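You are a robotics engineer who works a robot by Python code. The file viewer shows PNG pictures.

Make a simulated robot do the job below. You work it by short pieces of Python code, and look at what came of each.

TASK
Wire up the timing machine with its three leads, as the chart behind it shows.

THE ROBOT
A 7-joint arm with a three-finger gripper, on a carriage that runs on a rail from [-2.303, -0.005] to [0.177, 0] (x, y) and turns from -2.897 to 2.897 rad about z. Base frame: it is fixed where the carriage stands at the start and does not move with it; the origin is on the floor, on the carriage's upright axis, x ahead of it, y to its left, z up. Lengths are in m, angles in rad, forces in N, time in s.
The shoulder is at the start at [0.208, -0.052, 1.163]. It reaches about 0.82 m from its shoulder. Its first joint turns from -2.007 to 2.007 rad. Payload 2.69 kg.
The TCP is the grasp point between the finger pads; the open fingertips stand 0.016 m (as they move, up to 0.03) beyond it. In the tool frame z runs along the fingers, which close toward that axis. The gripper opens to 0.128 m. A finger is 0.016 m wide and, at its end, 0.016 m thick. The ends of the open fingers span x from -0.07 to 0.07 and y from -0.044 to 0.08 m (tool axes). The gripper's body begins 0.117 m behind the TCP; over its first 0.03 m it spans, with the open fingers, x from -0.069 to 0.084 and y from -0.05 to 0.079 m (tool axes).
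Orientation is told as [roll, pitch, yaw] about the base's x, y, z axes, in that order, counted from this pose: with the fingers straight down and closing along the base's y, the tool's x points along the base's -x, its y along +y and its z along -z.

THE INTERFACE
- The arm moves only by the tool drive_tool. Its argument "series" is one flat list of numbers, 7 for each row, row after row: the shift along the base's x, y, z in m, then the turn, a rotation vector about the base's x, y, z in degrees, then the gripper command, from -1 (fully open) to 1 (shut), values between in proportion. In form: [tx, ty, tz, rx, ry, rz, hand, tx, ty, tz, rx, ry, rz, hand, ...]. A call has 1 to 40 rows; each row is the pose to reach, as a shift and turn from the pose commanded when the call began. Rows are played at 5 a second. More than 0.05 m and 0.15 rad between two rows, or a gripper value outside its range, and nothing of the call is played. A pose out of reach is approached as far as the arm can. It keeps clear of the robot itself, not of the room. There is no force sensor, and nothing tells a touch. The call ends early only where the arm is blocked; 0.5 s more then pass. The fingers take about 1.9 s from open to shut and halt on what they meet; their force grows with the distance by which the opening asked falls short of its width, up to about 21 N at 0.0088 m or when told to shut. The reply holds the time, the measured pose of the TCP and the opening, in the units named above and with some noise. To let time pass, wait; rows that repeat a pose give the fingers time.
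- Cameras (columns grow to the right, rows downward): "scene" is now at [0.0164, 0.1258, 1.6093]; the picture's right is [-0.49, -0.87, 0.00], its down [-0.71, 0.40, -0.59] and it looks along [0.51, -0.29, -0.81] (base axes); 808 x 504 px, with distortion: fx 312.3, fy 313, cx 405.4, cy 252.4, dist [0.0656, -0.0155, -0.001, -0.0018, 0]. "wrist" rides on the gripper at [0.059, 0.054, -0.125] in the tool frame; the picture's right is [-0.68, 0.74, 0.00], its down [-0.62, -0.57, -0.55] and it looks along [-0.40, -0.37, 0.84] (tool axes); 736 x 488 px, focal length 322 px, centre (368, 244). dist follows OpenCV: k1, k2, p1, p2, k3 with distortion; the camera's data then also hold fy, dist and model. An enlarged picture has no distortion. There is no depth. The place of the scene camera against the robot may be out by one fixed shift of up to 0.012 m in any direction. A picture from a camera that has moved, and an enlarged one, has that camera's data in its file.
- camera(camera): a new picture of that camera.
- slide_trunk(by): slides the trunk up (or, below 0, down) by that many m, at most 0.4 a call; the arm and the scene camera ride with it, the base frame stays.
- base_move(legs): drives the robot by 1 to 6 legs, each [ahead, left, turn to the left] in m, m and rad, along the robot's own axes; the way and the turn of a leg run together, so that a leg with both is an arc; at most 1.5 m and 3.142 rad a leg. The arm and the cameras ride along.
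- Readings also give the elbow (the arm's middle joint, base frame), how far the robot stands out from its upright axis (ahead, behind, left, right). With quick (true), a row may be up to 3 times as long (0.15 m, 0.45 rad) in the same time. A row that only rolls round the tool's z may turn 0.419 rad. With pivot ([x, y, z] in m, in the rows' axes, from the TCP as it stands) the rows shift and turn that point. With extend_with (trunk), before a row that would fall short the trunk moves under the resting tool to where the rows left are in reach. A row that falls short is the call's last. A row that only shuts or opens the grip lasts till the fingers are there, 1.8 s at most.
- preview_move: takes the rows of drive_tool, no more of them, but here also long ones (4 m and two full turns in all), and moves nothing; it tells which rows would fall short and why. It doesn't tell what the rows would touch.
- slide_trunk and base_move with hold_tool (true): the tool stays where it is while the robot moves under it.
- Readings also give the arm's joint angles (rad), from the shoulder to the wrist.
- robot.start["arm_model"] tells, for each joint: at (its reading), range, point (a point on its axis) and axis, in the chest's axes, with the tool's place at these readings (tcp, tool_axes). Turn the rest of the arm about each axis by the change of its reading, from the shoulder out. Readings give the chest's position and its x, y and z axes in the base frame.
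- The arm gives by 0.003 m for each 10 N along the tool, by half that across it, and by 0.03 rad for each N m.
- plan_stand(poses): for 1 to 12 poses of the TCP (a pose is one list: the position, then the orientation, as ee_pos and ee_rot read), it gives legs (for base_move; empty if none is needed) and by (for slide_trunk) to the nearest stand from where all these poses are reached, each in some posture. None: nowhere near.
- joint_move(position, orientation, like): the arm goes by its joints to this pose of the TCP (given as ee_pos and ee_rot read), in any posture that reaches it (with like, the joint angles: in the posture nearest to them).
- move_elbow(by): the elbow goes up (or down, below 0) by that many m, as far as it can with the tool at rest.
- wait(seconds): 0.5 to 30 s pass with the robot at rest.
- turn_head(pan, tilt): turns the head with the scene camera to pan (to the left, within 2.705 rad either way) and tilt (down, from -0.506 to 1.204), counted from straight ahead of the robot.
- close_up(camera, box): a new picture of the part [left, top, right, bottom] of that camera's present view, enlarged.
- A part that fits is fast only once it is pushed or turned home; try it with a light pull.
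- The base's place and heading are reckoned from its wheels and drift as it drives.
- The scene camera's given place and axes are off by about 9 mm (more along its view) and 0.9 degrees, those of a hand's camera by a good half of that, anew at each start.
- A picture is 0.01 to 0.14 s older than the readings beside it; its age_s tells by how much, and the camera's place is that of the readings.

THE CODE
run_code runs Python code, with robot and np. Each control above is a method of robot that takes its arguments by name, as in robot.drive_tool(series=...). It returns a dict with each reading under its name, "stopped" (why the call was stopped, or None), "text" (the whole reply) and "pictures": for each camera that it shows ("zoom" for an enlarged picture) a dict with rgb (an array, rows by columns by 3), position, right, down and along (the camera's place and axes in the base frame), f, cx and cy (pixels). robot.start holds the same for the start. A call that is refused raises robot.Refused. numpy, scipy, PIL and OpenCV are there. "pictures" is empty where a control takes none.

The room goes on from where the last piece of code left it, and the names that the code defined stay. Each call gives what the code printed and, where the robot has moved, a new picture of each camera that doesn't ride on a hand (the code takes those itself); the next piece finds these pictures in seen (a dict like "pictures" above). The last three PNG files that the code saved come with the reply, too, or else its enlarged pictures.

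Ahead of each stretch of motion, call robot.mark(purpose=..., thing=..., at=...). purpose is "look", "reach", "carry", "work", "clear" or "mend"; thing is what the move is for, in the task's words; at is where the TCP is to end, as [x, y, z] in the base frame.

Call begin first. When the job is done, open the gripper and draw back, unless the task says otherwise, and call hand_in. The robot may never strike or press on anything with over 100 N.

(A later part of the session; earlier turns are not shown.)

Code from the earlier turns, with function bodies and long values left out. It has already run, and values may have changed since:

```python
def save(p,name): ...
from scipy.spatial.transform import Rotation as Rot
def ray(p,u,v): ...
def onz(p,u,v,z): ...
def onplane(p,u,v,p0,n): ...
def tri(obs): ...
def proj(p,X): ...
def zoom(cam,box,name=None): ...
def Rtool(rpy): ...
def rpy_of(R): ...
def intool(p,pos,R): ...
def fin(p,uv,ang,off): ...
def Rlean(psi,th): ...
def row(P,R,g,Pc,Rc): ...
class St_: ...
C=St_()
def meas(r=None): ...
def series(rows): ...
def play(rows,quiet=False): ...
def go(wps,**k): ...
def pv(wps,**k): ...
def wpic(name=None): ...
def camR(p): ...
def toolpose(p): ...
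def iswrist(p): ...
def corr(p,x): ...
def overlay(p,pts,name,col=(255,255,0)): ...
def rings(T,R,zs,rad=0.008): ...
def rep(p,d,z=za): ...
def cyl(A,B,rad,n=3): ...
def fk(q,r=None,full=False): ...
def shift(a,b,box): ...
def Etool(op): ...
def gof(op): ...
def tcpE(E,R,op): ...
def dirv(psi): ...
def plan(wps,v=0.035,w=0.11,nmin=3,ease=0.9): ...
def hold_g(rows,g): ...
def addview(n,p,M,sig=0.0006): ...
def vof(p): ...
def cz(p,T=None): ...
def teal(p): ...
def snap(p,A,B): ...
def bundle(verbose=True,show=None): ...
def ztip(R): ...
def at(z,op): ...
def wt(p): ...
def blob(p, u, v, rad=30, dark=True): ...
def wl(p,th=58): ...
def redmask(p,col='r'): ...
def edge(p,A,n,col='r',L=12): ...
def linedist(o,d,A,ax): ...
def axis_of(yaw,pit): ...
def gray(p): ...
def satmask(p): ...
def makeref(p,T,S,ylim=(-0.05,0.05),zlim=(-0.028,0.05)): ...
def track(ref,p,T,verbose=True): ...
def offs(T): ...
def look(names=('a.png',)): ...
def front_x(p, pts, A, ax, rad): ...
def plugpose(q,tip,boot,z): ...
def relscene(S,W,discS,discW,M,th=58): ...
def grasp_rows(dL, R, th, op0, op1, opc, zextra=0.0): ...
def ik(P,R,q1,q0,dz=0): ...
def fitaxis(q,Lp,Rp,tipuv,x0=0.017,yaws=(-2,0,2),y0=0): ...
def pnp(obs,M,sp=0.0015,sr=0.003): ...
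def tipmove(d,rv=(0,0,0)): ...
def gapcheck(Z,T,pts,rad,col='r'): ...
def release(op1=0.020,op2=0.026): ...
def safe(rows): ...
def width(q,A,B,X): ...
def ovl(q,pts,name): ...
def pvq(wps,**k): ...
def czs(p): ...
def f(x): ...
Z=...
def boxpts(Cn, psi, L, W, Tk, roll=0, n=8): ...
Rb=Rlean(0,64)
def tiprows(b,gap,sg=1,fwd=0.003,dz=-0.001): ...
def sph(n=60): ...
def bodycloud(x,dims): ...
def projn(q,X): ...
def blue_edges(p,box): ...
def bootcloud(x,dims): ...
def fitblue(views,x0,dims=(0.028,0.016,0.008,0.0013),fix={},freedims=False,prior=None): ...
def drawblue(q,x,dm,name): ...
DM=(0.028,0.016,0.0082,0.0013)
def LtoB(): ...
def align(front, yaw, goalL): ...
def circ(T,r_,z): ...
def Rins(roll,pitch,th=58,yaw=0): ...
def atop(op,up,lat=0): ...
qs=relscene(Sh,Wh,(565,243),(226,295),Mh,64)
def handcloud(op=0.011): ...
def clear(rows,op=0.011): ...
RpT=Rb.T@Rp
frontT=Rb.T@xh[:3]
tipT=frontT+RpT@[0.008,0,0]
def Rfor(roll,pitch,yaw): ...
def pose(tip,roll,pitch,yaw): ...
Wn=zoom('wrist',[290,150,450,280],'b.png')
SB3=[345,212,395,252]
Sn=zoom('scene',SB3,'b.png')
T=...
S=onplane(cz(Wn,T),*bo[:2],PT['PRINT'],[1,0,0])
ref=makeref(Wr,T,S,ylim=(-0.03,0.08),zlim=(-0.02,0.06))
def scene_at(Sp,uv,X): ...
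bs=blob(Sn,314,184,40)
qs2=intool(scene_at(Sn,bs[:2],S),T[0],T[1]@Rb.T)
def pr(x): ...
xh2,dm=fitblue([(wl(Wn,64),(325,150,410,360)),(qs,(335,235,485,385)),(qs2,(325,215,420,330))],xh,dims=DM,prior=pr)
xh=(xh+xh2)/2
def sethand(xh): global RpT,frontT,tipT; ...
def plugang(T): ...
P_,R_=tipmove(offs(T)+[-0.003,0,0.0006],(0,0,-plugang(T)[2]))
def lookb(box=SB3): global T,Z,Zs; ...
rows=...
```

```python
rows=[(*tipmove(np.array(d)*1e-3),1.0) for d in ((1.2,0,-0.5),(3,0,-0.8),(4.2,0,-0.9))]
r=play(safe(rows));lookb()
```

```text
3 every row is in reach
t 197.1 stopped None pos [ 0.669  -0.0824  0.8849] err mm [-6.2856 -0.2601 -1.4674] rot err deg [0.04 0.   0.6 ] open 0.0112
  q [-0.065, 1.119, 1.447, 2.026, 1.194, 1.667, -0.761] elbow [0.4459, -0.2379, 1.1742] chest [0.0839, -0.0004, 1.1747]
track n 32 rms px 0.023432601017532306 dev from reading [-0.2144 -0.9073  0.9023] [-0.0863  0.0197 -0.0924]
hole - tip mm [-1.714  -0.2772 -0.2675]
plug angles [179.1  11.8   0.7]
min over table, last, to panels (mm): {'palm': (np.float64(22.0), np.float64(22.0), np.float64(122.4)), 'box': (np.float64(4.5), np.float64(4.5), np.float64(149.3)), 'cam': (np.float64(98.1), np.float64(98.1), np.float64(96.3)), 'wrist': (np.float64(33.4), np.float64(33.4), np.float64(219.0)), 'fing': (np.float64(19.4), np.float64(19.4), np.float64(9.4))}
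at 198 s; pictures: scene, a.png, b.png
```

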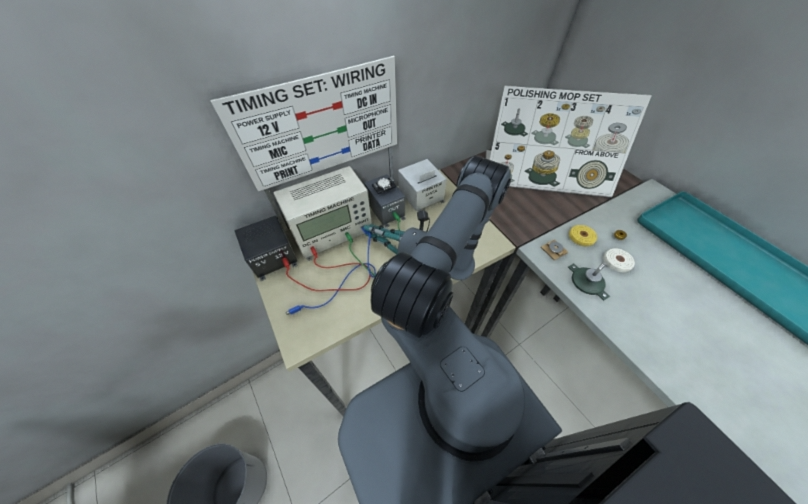

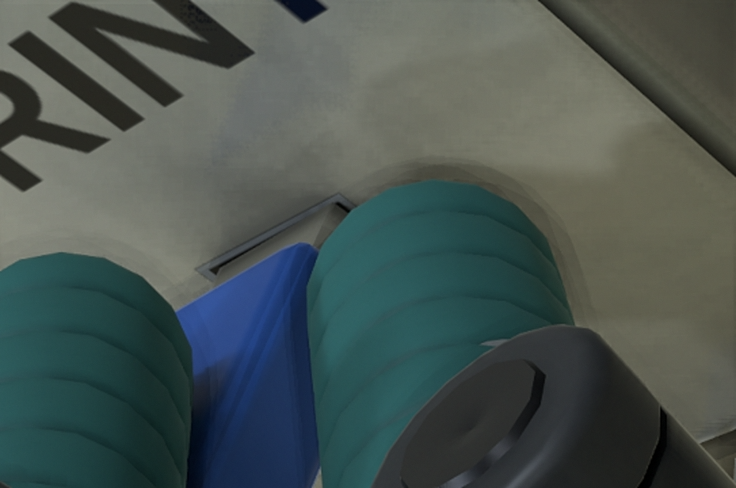

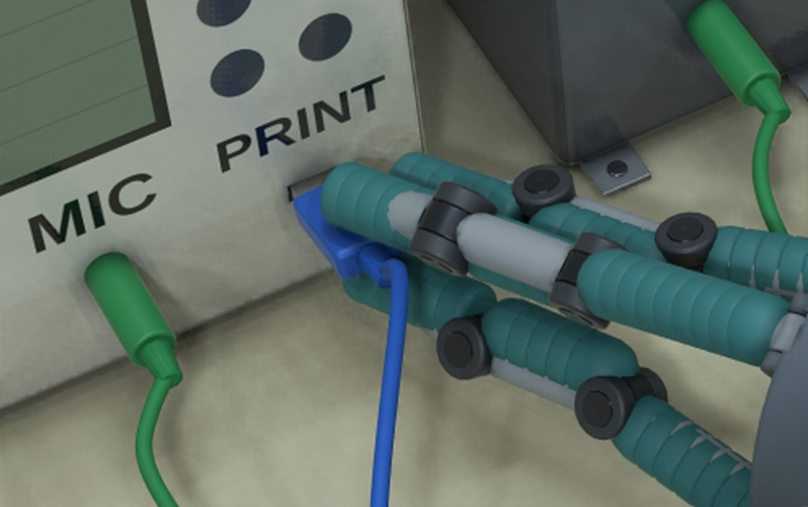

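```python
ET=Etool(0.0112)
def emove(d,rv=(0,0,0)):
    R=Rot.from_rotvec(np.radians(rv)).as_matrix()@C.R
    return C.P+C.R@ET+np.array(d)*1e-3-R@ET,R
Z0=Z
rows=[(*emove(d,(0,p_,0)),1.0) for d,p_ in (((-2,0,-0.7),0.4),((-2.6,-0.2,-2.2),1.1),((-2.8,-0.4,-3.8),1.8),((-2.8,-0.5,-4.5),2.0))]
clear(rows);r=play(safe(rows));lookb()
def plugworld(x0):
    qw=wl(Z,64);q2=intool(scene_at2(Zs),T[0],T[1]@Rb.T)
    x,dm=fitblue([(qw,(160,200,330,488)),(q2,(285,170,390,290))],x0,dims=DM)
    drawblue(qw,x,dm,'a.png');drawblue(q2,x,dm,'b.png')
    Rw=T[1]@Rb.T@Rot.from_euler('xyz',x[3:],degrees=True).as_matrix();F=T[0]+T[1]@Rb.T@x[:3]
    print('world angles',Rot.from_matrix(Rw).as_euler('xyz',degrees=True).round(1),'front - slot',(F-ref['S'])*1e3);return x
def scene_at2(Sp):
    dx,dy,sc=shift(Sn,Sp,(200,70,400,165));return scene_at(Sp,(bs[0]+dx,bs[1]+dy),ref['S'])
xk=plugworld(xh)
```

```text
min over table, last, to panels (mm): {'palm': (np.float64(22.7), np.float64(22.7), np.float64(117.7)), 'box': (np.float64(5.3), np.float64(5.5), np.float64(145.8)), 'cam': (np.float64(97.8), np.float64(97.8), np.float64(90.3)), 'wrist': (np.float64(35.0), np.float64(38.9), np.float64(213.5)), 'fing': (np.float64(17.0), np.float64(17.0), np.float64(5.0))}
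4 every row is in reach
t 201.2 stopped None pos [ 0.6689 -0.0823  0.8862] err mm [-3.7771  0.3399  3.6025] rot err deg [ 0.61 -1.1   0.75] open 0.0112
  q [-0.058, 1.107, 1.442, 2.028, 1.203, 1.651, -0.735] elbow [0.4492, -0.2387, 1.1763] chest [0.0834, -0.0001, 1.1748]
track n 32 rms px 0.016332406032148583 dev from reading [-0.0748 -0.8624 -1.6279] [-0.0311  0.0764 -0.0864]
hole - tip mm [-1.5232 -0.661   1.5117]
plug angles [179.7  12.7   1. ]
min over table, last, to panels (mm): {'palm': (np.float64(22.1), np.float64(22.1), np.float64(121.3)), 'box': (np.float64(4.6), np.float64(4.6), np.float64(149.5)), 'cam': (np.float64(97.2), np.float64(97.2), np.float64(94.4)), 'wrist': (np.float64(35.1), np.float64(35.1), np.float64(217.3)), 'fing': (np.float64(18.6), np.float64(18.6), np.float64(9.4))}
scene shift [ 0.3024 -0.36    0.3495]
front mm [ 37.    1.1 -18.1] roll,pitch(down),yaw [86.4 -2.4 -1.9] dims [28.  16.   8.2  1.3] med 0.56
world angles [174.9  15.5  -2.7] front - slot [-6.8398 -0.2055  1.3938]
at 202 s; pictures: scene, a.png, b.png
```

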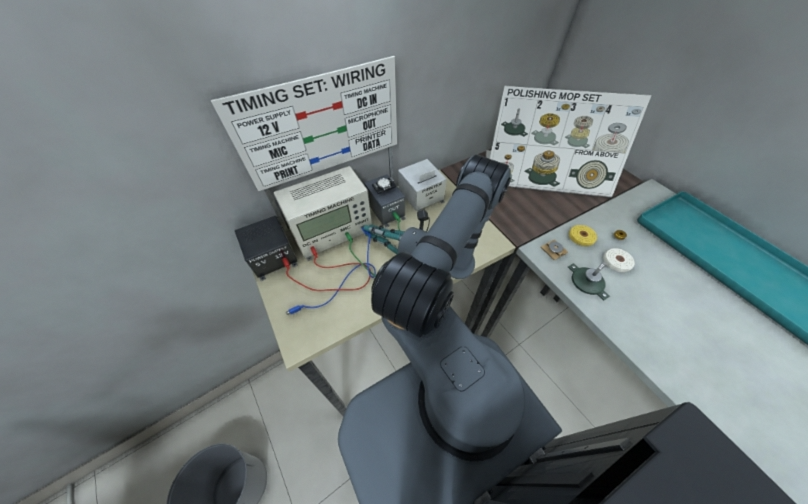

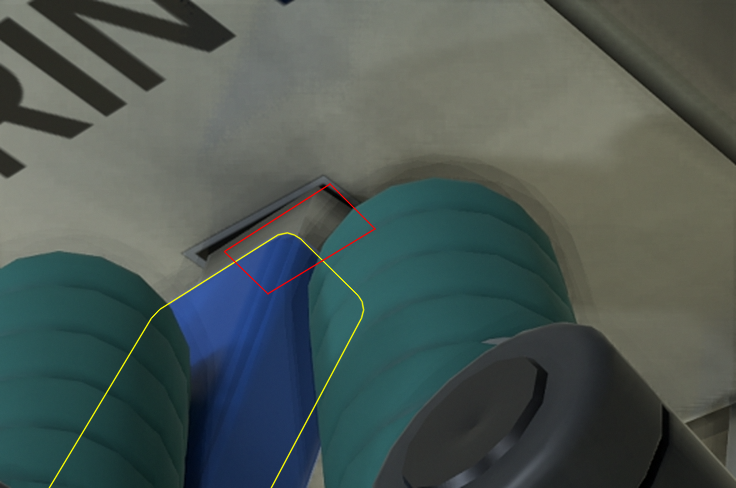

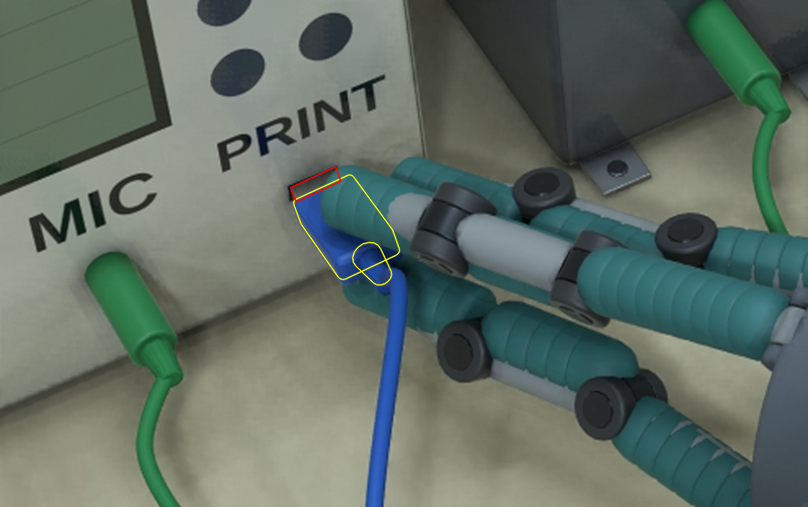

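```python
rows=[(*emove((-1.8,0,0.8)),1.0),(*emove((-3,0,0.8)),gof(0.0145)),(*emove((-3,-0.3,0.3)),gof(0.0145)),(*emove((-3,-0.3,-0.5),(0,0.3,0)),gof(0.0145))]
clear(rows);r=play(safe(rows));lookb()
```

```text
min over table, last, to panels (mm): {'palm': (np.float64(22.9), np.float64(22.9), np.float64(119.5)), 'box': (np.float64(5.8), np.float64(5.8), np.float64(149.0)), 'cam': (np.float64(97.8), np.float64(97.8), np.float64(92.1)), 'wrist': (np.float64(39.2), np.float64(39.9), np.float64(215.3)), 'fing': (np.float64(16.7), np.float64(16.7), np.float64(7.5))}
4 every row is in reach
t 205.3 stopped None pos [ 0.6695 -0.0829  0.881 ] err mm [-0.2081  0.0399 -1.2064] rot err deg [ 0.26 -0.22 -0.31] open 0.0154
  q [-0.066, 1.115, 1.433, 2.049, 1.232, 1.635, -0.738] elbow [0.4468, -0.2408, 1.1806] chest [0.0853, -0.0005, 1.1755]
track n 29 rms px 0.03146056887177906 dev from reading [-0.1014 -0.9327  0.1727] [-0.148   0.0059  0.118 ]
hole - tip mm [-2.1503  0.7639  5.929 ]
plug angles [179.3  13.9   0.1]
min over table, last, to panels (mm): {'palm': (np.float64(21.4), np.float64(21.4), np.float64(121.2)), 'box': (np.float64(4.2), np.float64(4.2), np.float64(150.9)), 'cam': (np.float64(96.3), np.float64(96.3), np.float64(93.8)), 'wrist': (np.float64(37.7), np.float64(37.7), np.float64(217.1)), 'fing': (np.float64(15.6), np.float64(15.6), np.float64(9.1))}
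at 205 s; pictures: scene, a.png, b.png
```

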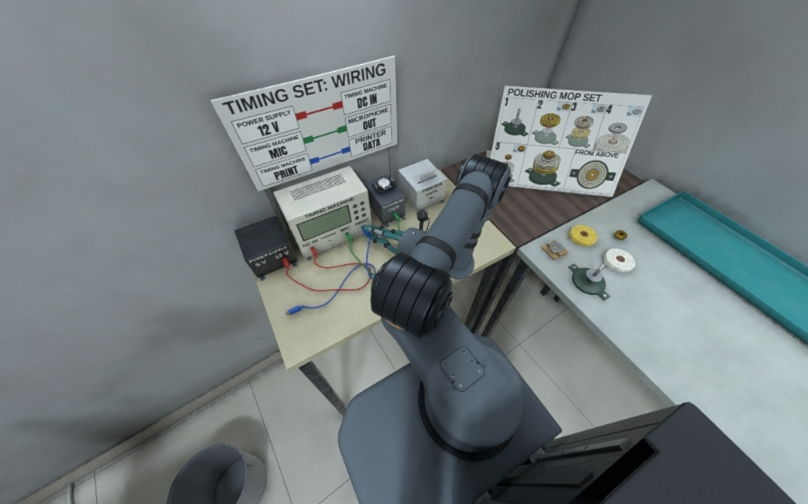

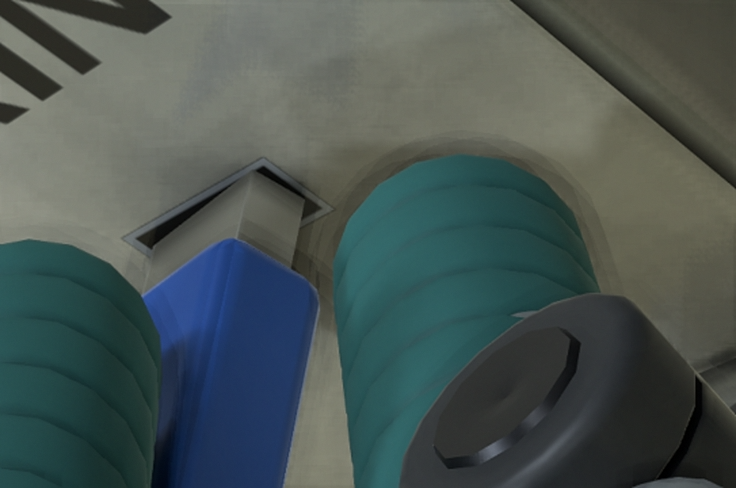

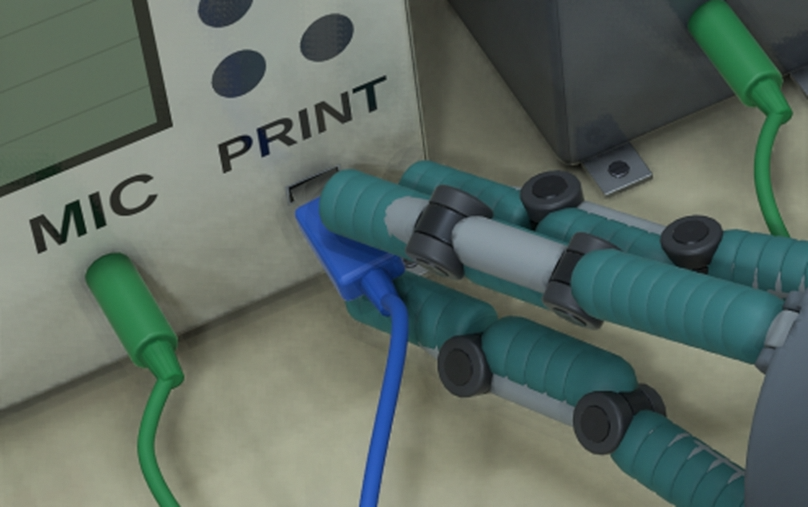

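```python
def plugworld(x0,wbox=(135,200,330,487),sbox=(285,170,410,300)):
    global Wn
    Wn=zoom('wrist',[320,170,420,270])
    qw=wl(Z,64);q2=intool(scene_at2(Zs),T[0],T[1]@Rb.T);qn=wl(Wn,64)
    x,dm=fitblue([(qw,wbox),(qn,(250,100,480,487)),(q2,sbox)],x0,dims=DM)
    drawblue(qn,x,dm,'a.png');drawblue(q2,x,dm,'b.png');drawblue(qw,x,dm,'c.png')
    Rw=T[1]@Rb.T@Rot.from_euler('xyz',x[3:],degrees=True).as_matrix();F=T[0]+T[1]@Rb.T@x[:3]
    print('world angles',Rot.from_matrix(Rw).as_euler('xyz',degrees=True).round(1),'front - slot',(F-ref['S'])*1e3);return x
xk=plugworld([0.037,0.004,-0.019,85,0,13])
```

```text
scene shift [ 0.2311 -0.1285  0.2268]
front mm [ 35.2   4.1 -19.7] roll,pitch(down),yaw [85.3 -0.5 13.3] dims [28.  16.   8.2  1.3] med 0.37
world angles [174.1   1.5  -1.4] front - slot [-7.1462  0.1355  0.4564]
at 205 s; pictures: a.png, b.png, c.png
```

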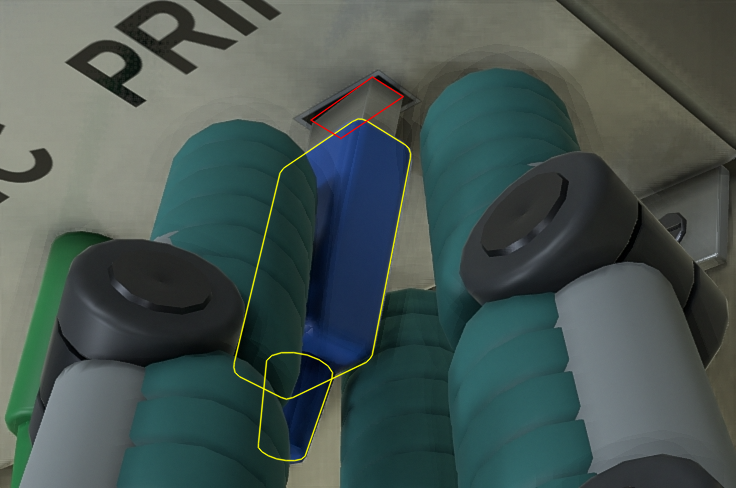

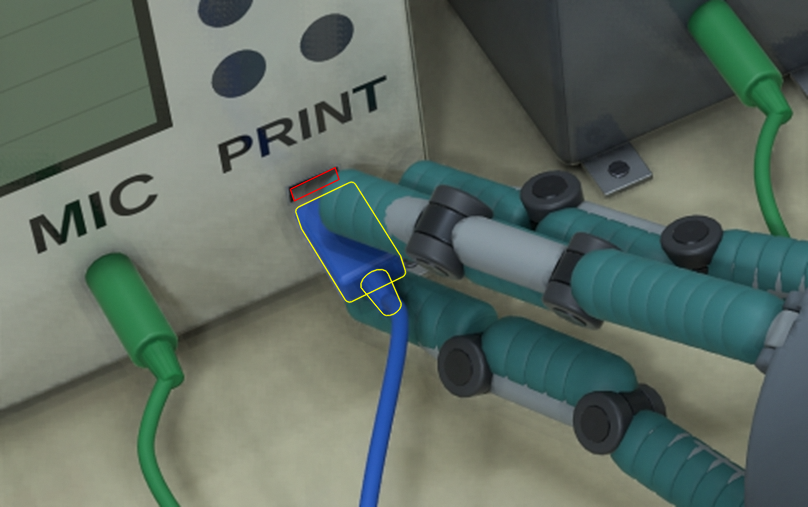

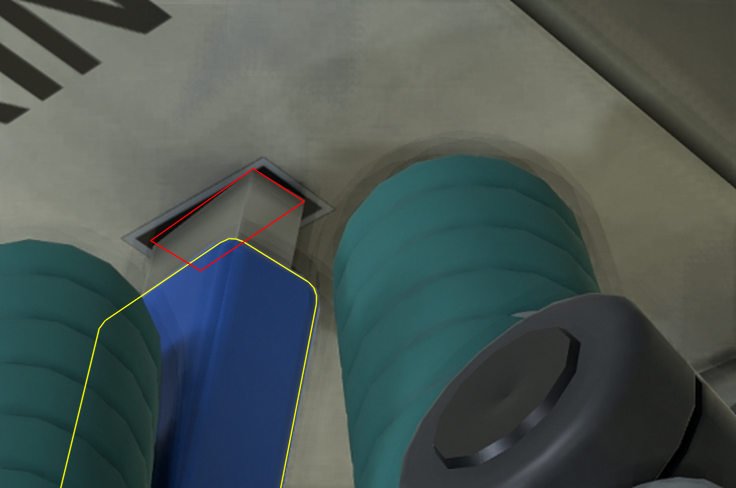

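```python
ET=Etool(0.0154);az=C.R[:,2]
rows=[(*emove((dx,0,dz),az*gm),gof(0.0145)) for dx,dz,gm in ((0.5,-0.1,2.5),(1.0,-0.2,5.5),(1.4,-0.3,8),(1.5,-0.3,9))]
clear(rows,0.0154);r=play(safe(rows));lookb()
xk=plugworld(xk+[0,0,0,-3,0,0])
```

```text
min over table, last, to panels (mm): {'palm': (np.float64(21.5), np.float64(21.5), np.float64(119.2)), 'box': (np.float64(4.3), np.float64(4.3), np.float64(151.4)), 'cam': (np.float64(87.4), np.float64(87.4), np.float64(90.3)), 'wrist': (np.float64(39.7), np.float64(40.0), np.float64(214.6)), 'fing': (np.float64(15.0), np.float64(15.7), np.float64(6.9))}
4 every row is in reach
t 206.5 stopped None pos [ 0.6685 -0.083   0.8808] err mm [-2.3488 -0.1234  0.0701] rot err deg [-0.05 -0.24 -0.26] open 0.016
  q [-0.033, 1.075, 1.436, 2.061, 1.243, 1.641, -0.602] elbow [0.4528, -0.246, 1.1794] chest [0.0852, -0.0006, 1.1755]
track n 30 rms px 0.024045073342534806 dev from reading [ 0.7954 -2.1903 -0.7042] [-0.0005  0.1047  0.0942]
hole - tip mm [-1.9065  2.1518  7.5662]
plug angles [-172.7   17.7    0.1]
min over table, last, to panels (mm): {'palm': (np.float64(20.6), np.float64(20.6), np.float64(121.2)), 'box': (np.float64(3.4), np.float64(3.4), np.float64(156.3)), 'cam': (np.float64(86.6), np.float64(86.6), np.float64(92.4)), 'wrist': (np.float64(38.9), np.float64(38.9), np.float64(216.8)), 'fing': (np.float64(16.8), np.float64(16.8), np.float64(9.8))}
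scene shift [ 0.1307 -0.3445  0.2028]
front mm [ 34.5   4.9 -21. ] roll,pitch(down),yaw [86.9  2.6 16.3] dims [28.  16.   8.2  1.3] med 0.36
world angles [-176.7    2.3   -0.3] front - slot [-7.2269 -0.6008  0.6742]
at 207 s; pictures: scene, a.png, b.png, c.png
```

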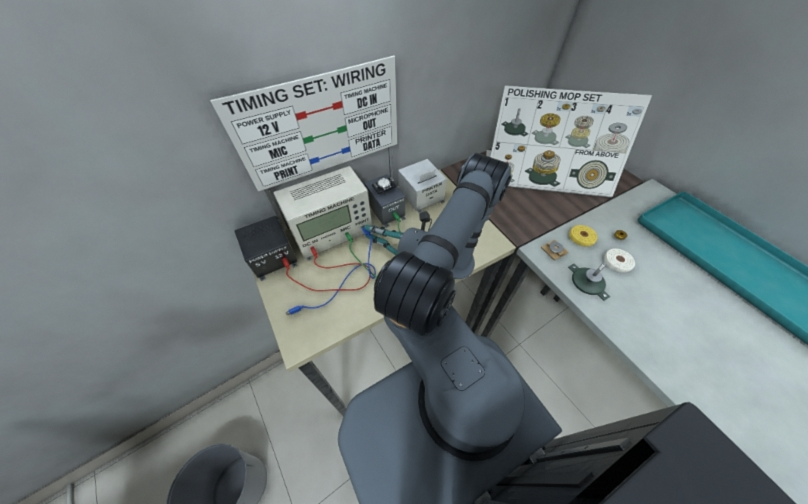

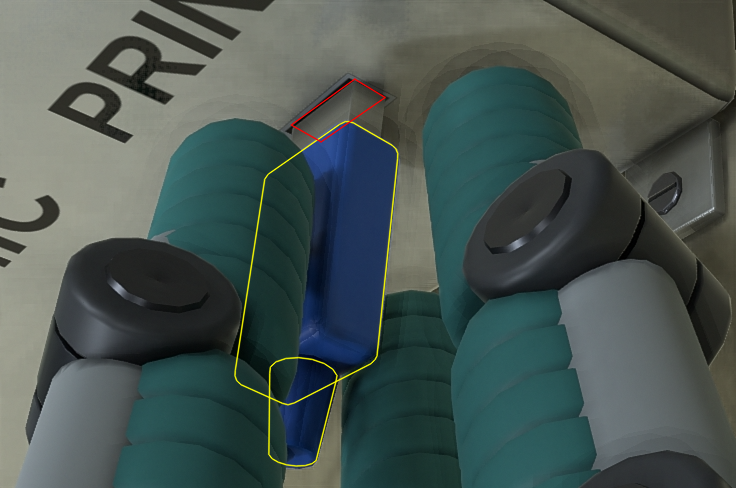

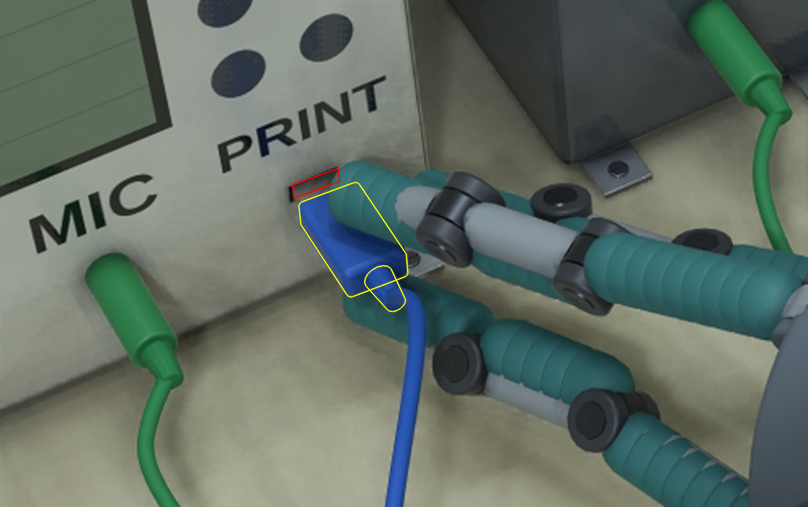

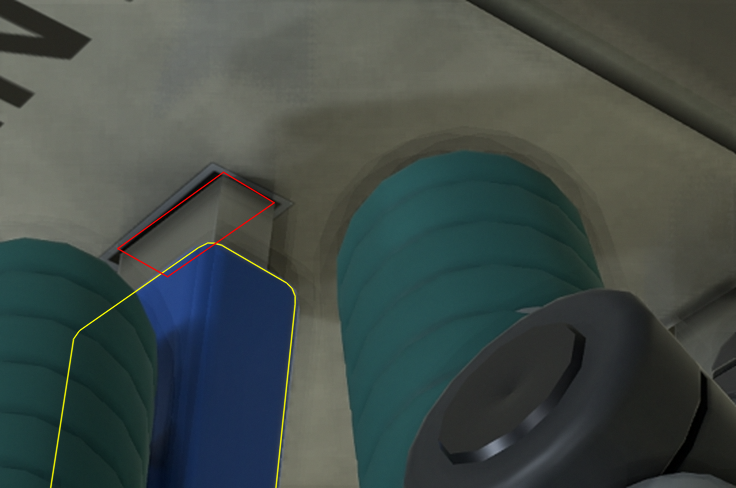

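```python
az=C.R[:,2];g2=gof(0.0100)
rv=lambda k:az*(-2.5*k)+np.array([0,0.6*k,0])
rows=[(*emove((0,0.2,-0.4),rv(0.7)),gof(0.0145)),(*emove((0.5,0.3,-1.2),rv(1)),g2),(*emove((2,0.3,-1.8),rv(1)),g2),(*emove((4,0.3,-2.0),rv(1)),g2),(*emove((5.5,0.3,-2.0),rv(1)),g2),(*emove((6,0.3,-2.0),rv(1)),g2)]
clear(rows,0.0154)
robot.mark(purpose='work',thing='press blue plug into PRINT',at=[0.6755,-0.083,0.880])
r=play(safe(rows));lookb()
xk=plugworld(xk)
```

```text
min over table, last, to panels (mm): {'palm': (np.float64(21.1), np.float64(21.1), np.float64(112.5)), 'box': (np.float64(4.0), np.float64(4.0), np.float64(147.3)), 'cam': (np.float64(89.4), np.float64(89.4), np.float64(83.6)), 'wrist': (np.float64(40.7), np.float64(40.7), np.float64(207.7)), 'fing': (np.float64(13.6), np.float64(13.6), np.float64(0.6))}
6 every row is in reach
t 208.0 stopped None pos [ 0.6715 -0.0848  0.8802] err mm [-5.5074 -2.1927  0.9254] rot err deg [ 0.36 -0.52  0.25] open 0.0152
  q [-0.038, 1.068, 1.435, 2.04, 1.244, 1.634, -0.614] elbow [0.4531, -0.2397, 1.1767] chest [0.0838, 0.0004, 1.1758]
track n 29 rms px 0.036556079346112824 dev from reading [ 0.337  -0.3287 -0.4582] [-0.0188  0.0256 -0.1233]
hole - tip mm [-4.34    1.7891  7.864 ]
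plug angles [-174.6   16.9    0.4]
min over table, last, to panels (mm): {'palm': (np.float64(20.2), np.float64(20.2), np.float64(118.0)), 'box': (np.float64(3.1), np.float64(3.1), np.float64(152.0)), 'cam': (np.float64(88.5), np.float64(88.5), np.float64(89.2)), 'wrist': (np.float64(38.3), np.float64(38.3), np.float64(213.3)), 'fing': (np.float64(15.9), np.float64(15.9), np.float64(7.0))}
scene shift [-0.2682 -0.4202 -0.1071]
front mm [ 34.4   5.1 -21. ] roll,pitch(down),yaw [87.1  2.7 17.2] dims [28.  16.   8.2  1.3] med 0.34
world angles [-178.3    0.7    0.6] front - slot [-4.92   -0.152   0.3945]
at 208 s; pictures: scene, a.png, b.png, c.png
```

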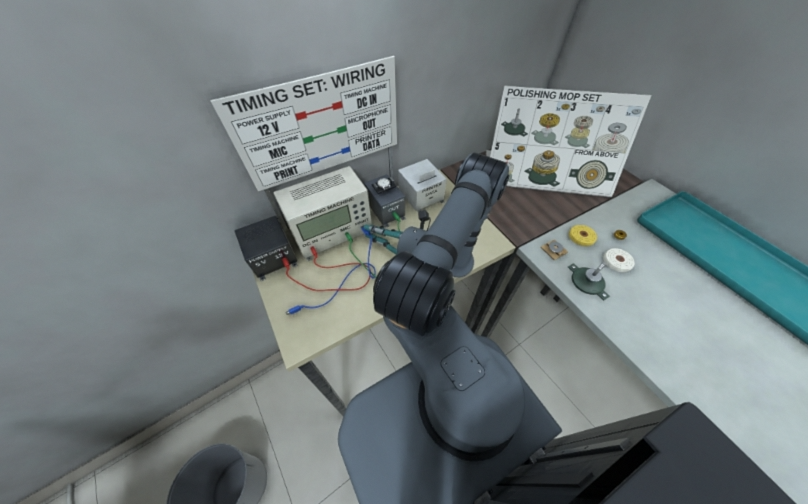

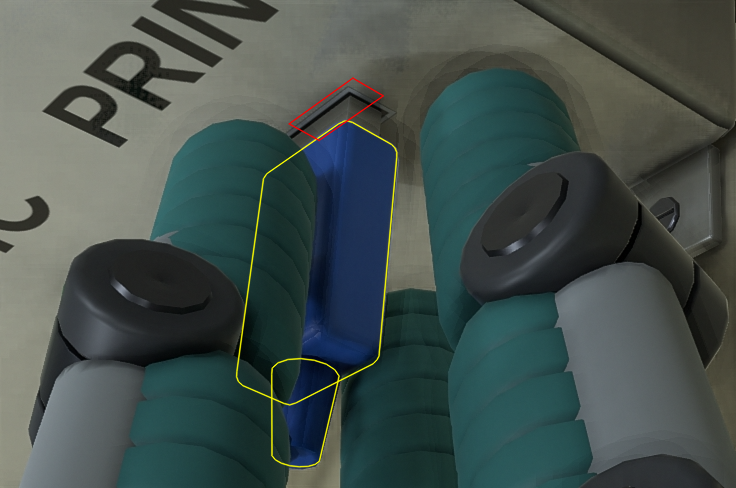

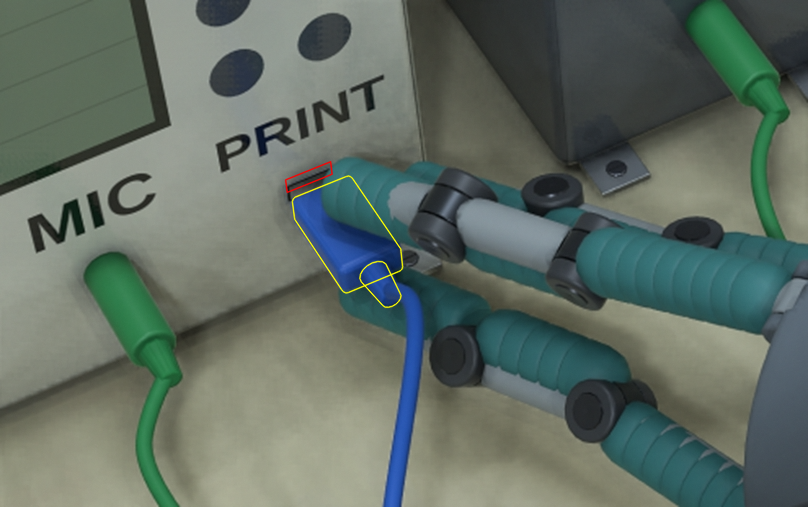

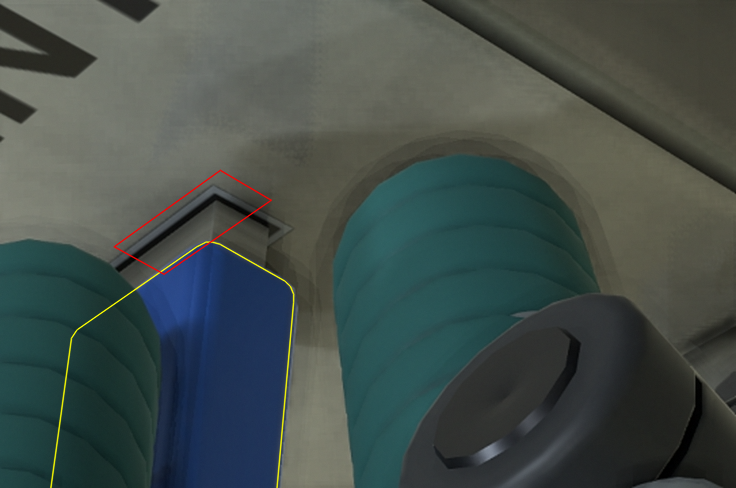

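```python
rows=[(*emove((dx,0.2,0.2)),g2) for dx in (2,4.5,6.5,7.3)]
r=play(safe(rows));lookb()
xk=plugworld(xk)
```

```text
4 every row is in reach
t 209.0 stopped None pos [ 0.6764 -0.0842  0.8813] err mm [-7.9074 -1.7927  1.8254] rot err deg [ 0.52 -0.56  0.45] open 0.0148
  q [-0.042, 1.052, 1.433, 2.026, 1.251, 1.639, -0.595] elbow [0.4566, -0.2373, 1.1824] chest [0.0823, -0.0005, 1.1757]
track n 29 rms px 0.030601954971217538 dev from reading [ 0.419  -0.3555 -0.8231] [-0.0582  0.0009 -0.1895]
hole - tip mm [-9.2933  1.0849  7.036 ]
plug angles [-174.5   16.8    0.6]
min over table, last, to panels (mm): {'palm': (np.float64(20.7), np.float64(20.7), np.float64(112.8)), 'box': (np.float64(3.5), np.float64(3.5), np.float64(146.8)), 'cam': (np.float64(88.9), np.float64(88.9), np.float64(84.0)), 'wrist': (np.float64(38.4), np.float64(38.4), np.float64(208.1)), 'fing': (np.float64(16.6), np.float64(16.6), np.float64(2.0))}
scene shift [-0.3214 -0.6518 -0.088 ]
front mm [ 34.3   4.3 -20.5] roll,pitch(down),yaw [85.7  2.2 14.9] dims [28.  16.   8.2  1.3] med 0.34
world angles [-179.5    2.9    0.4] front - slot [-0.3715  0.0974  0.4927]
at 209 s; pictures: scene, a.png, b.png, c.png
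```

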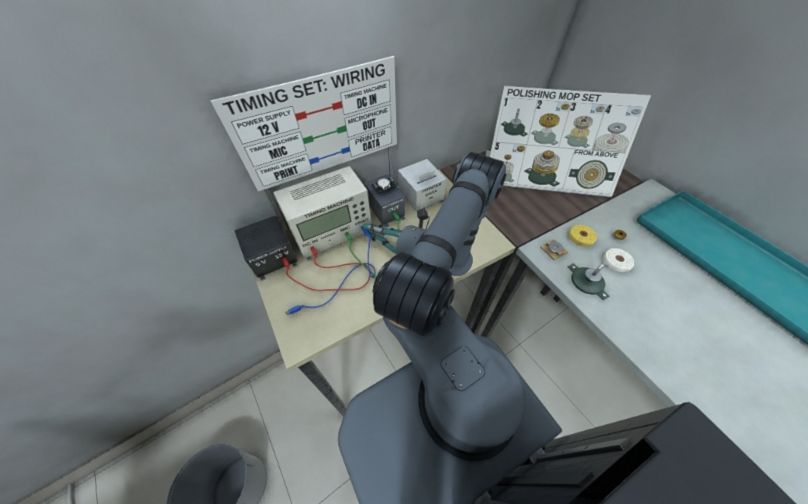

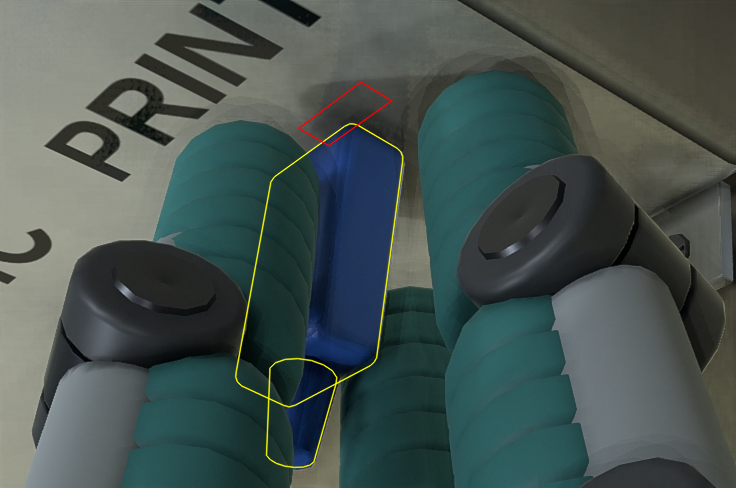

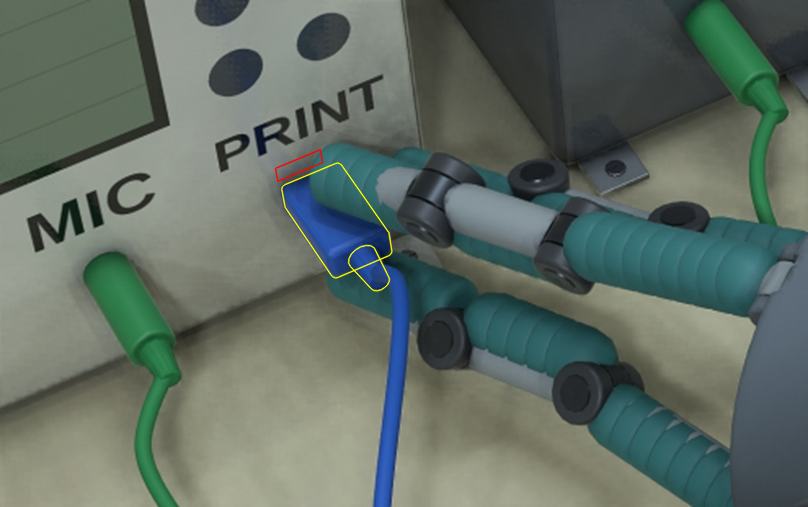

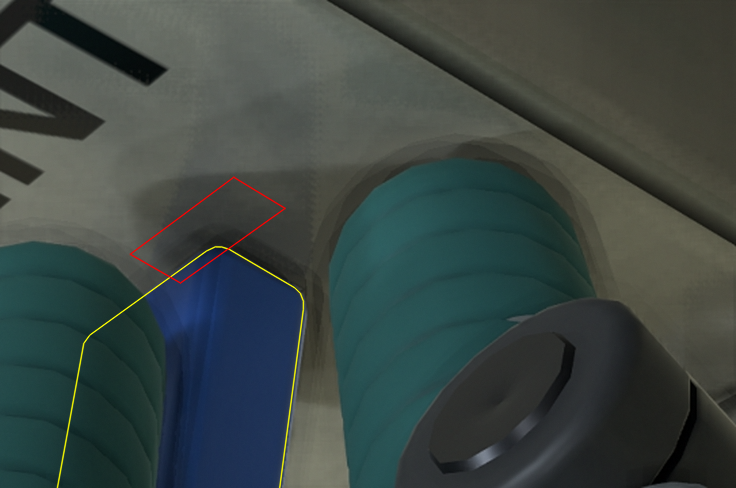

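```python
Tprev=T
r=play(safe([(*emove((dx,0,-0.2)),g2) for dx in (1.2,2.0)]));lookb();xk=plugworld(xk);print('advance mm',(T[0]-Tprev[0])*1e3)
Tprev=T
robot.mark(purpose='work',thing='light pull on blue plug in PRINT',at=[0.675,-0.084,0.881])
d=(C.last['ee_pos'][0]-C.P[0])*1e3-1.2;print(d)
r=play(safe([(*emove((d*k,-0.5*k,0.5*k)),g2) for k in (0.4,0.8,0.95,1.0)]));lookb();xk=plugworld(xk);print('moved mm',(T[0]-Tprev[0])*1e3)
```

```text
2 every row is in reach
t 209.6 stopped None pos [ 0.6767 -0.0832  0.8817] err mm [-9.6074 -0.7927  2.4254] rot err deg [ 0.45 -0.66  0.52] open 0.0148
  q [-0.044, 1.051, 1.433, 2.025, 1.255, 1.637, -0.592] elbow [0.4597, -0.2392, 1.1803] chest [0.0819, -0.0005, 1.1757]
track n 29 rms px 0.03675990739426993 dev from reading [ 0.7818 -1.3473 -1.1289] [-0.0287  0.1165 -0.1535]
hole - tip mm [-9.9206  1.0079  6.9662]
plug angles [-174.5   16.9    0.7]
min over table, last, to panels (mm): {'palm': (np.float64(20.9), np.float64(20.9), np.float64(112.0)), 'box': (np.float64(3.7), np.float64(3.7), np.float64(146.0)), 'cam': (np.float64(89.1), np.float64(89.1), np.float64(83.1)), 'wrist': (np.float64(38.7), np.float64(38.7), np.float64(207.1)), 'fing': (np.float64(16.7), np.float64(16.7), np.float64(1.4))}
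scene shift [-0.3214 -0.6518 -0.088 ]
front mm [ 33.8   4.1 -20.4] roll,pitch(down),yaw [86.1  2.2 14.4] dims [28.  16.   8.2  1.3] med 0.34
world angles [-179.1    3.4    0.5] front - slot [-0.3328  0.1382  0.5073]
advance mm [0.6628 0.0082 0.0942]
-10.807363286174063
4 every row is in reach
t 210.6 stopped None pos [ 0.6764 -0.083   0.8814] err mm [ 0.9    -0.0927  1.6254] rot err deg [ 0.36 -0.7  -0.16] open 0.0148
  q [-0.047, 1.065, 1.435, 2.039, 1.253, 1.648, -0.616] elbow [0.4547, -0.2384, 1.1806] chest [0.0861, -0.0006, 1.1758]
track n 29 rms px 0.024907765177346164 dev from reading [ 0.9952 -1.1745 -1.0276] [-0.0463  0.0523 -0.015 ]
hole - tip mm [-10.0277   1.0739   7.1216]
plug angles [-174.6   16.8    0.1]
min over table, last, to panels (mm): {'palm': (np.float64(20.6), np.float64(20.6), np.float64(113.0)), 'box': (np.float64(3.4), np.float64(3.4), np.float64(146.8)), 'cam': (np.float64(88.9), np.float64(88.9), np.float64(84.5)), 'wrist': (np.float64(38.2), np.float64(38.2), np.float64(208.6)), 'fing': (np.float64(16.5), np.float64(16.5), np.float64(1.5))}
scene shift [0.1905 0.1342 0.1209]
front mm [ 33.6   4.2 -20.4] roll,pitch(down),yaw [85.6  2.4 14.4] dims [28.  16.   8.2  1.3] med 0.33
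world angles [-179.7    3.3    0.2] front - slot [-0.386   0.1762  0.454 ]
moved mm [-0.0866  0.3727 -0.1987]
at 211 s; pictures: scene, a.png, b.png, c.png
```

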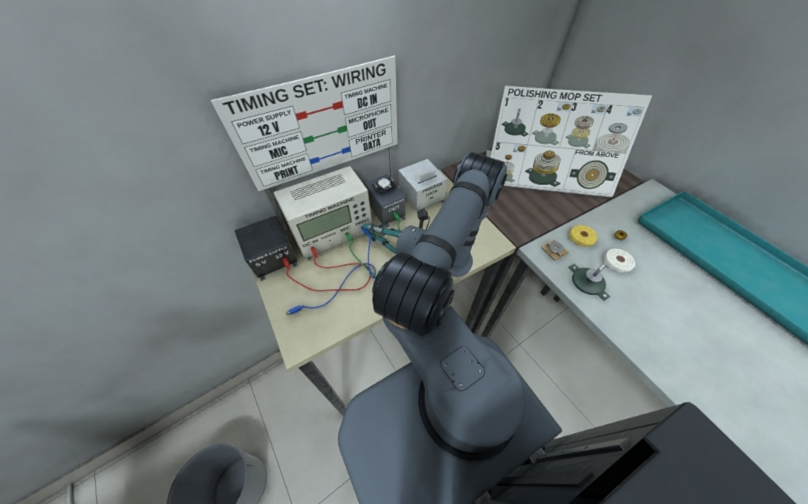

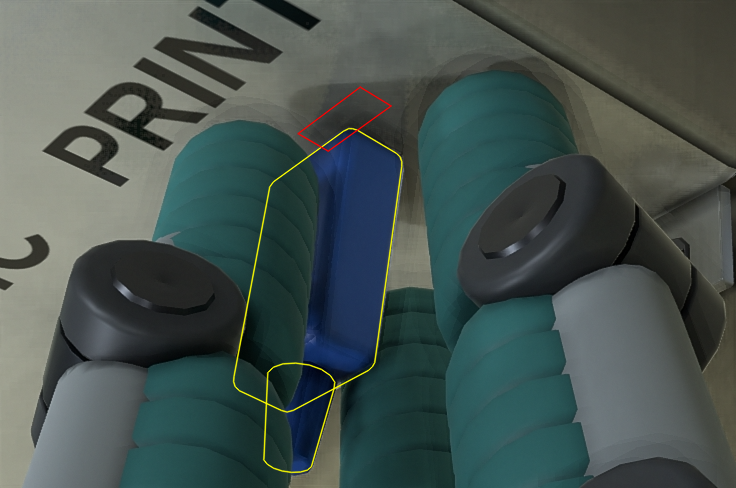

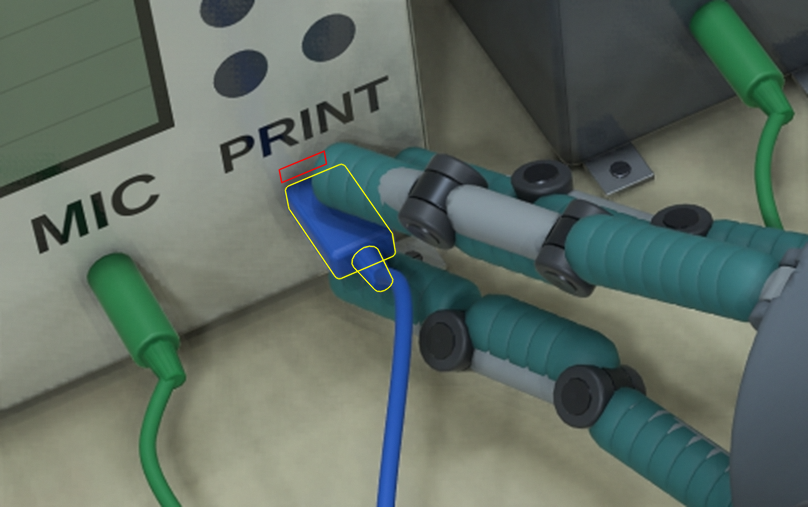

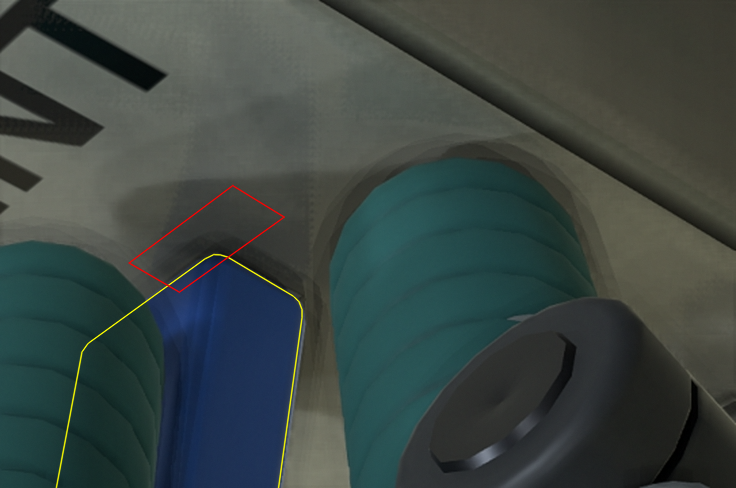

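```python
az=C.R[:,2];g3=gof(0.0205)
rows=[(*emove((-0.5,0,1.2)),g3),(*emove(-az*5+[0,0,1.0]),g3),(*emove(-az*18+[0,-2,1]),g3),(*emove(-az*32+[0,-8,2],(0,1.5,0)),g3),(*emove(-az*42+[0,-14,12],(-3,2,0)),g3),(*emove(-az*46+[0,-15,26],(-7,2,0)),g3),(*emove(-az*47+[0,-15,31],(-8,2,0)),g3)]
clear(rows,0.0205)
robot.mark(purpose='clear',thing='blue plug in PRINT',at=[float(v) for v in rows[-1][0]])
r=play(safe(rows))
Wc=zoom('wrist',[260,100,500,280],'a.png');Sb=zoom('scene',[270,288,330,333],'b.png');Sc=zoom('scene',[270,195,450,335],'c.png')
```

```text
min over table, last, to panels (mm): {'palm': (np.float64(22.8), np.float64(79.4), np.float64(114.6)), 'box': (np.float64(5.7), np.float64(63.7), np.float64(149.3)), 'cam': (np.float64(91.1), np.float64(153.2), np.float64(85.6)), 'wrist': (np.float64(42.4), np.float64(111.3), np.float64(209.7)), 'fing': (np.float64(13.4), np.float64(55.2), np.float64(1.2))}
7 every row is in reach
t 212.5 stopped None pos [ 0.634  -0.1167  0.925 ] err mm [-0.8441  0.0978 -0.9452] rot err deg [-0.19  0.13 -0.08] open 0.0199
  q [0.005, 1.176, 1.175, 2.276, 1.237, 1.459, -0.654] elbow [0.4076, -0.2574, 1.2543] chest [0.0863, -0.001, 1.1757]
at 212 s; pictures: scene, a.png, b.png, c.png
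```

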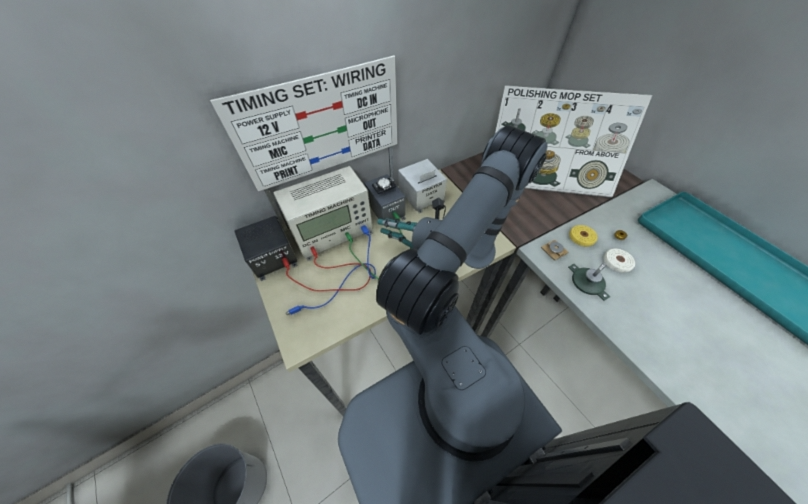

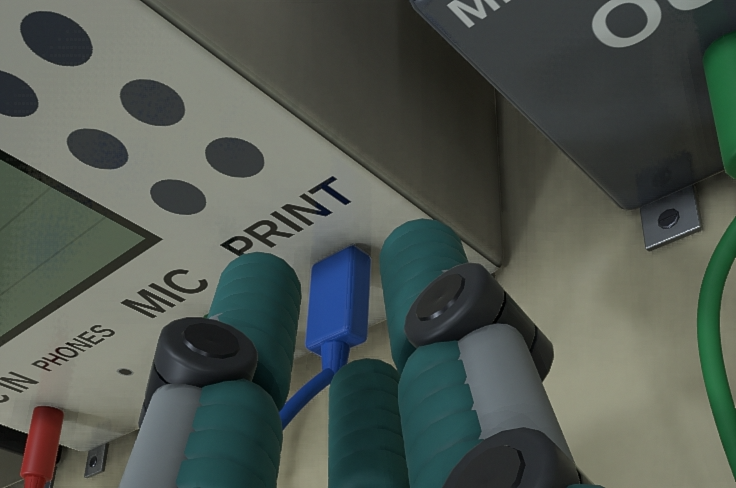

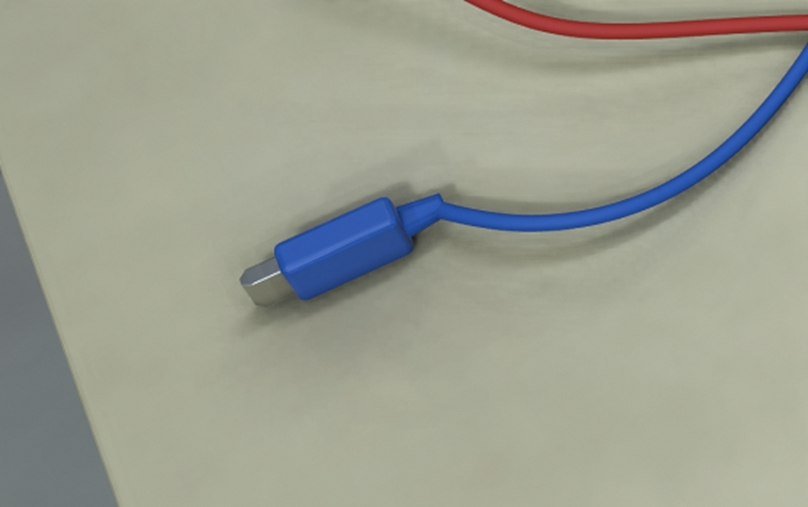

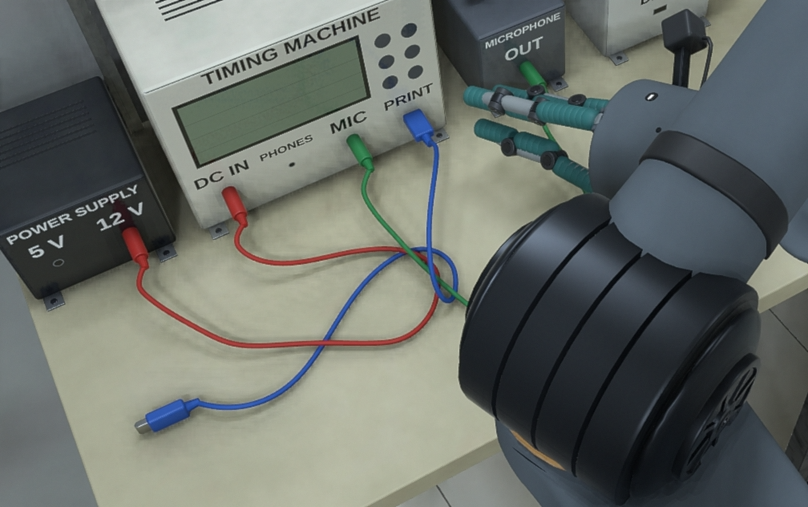

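```python
Sk=zoom('scene',[350,252,390,288],'a.png');W=wpic('b.png');M=meas()
Wk=zoom('wrist',[150,330,380,488],'c.png')
```

```text
at 212 s; pictures: a.png, b.png, c.png
```

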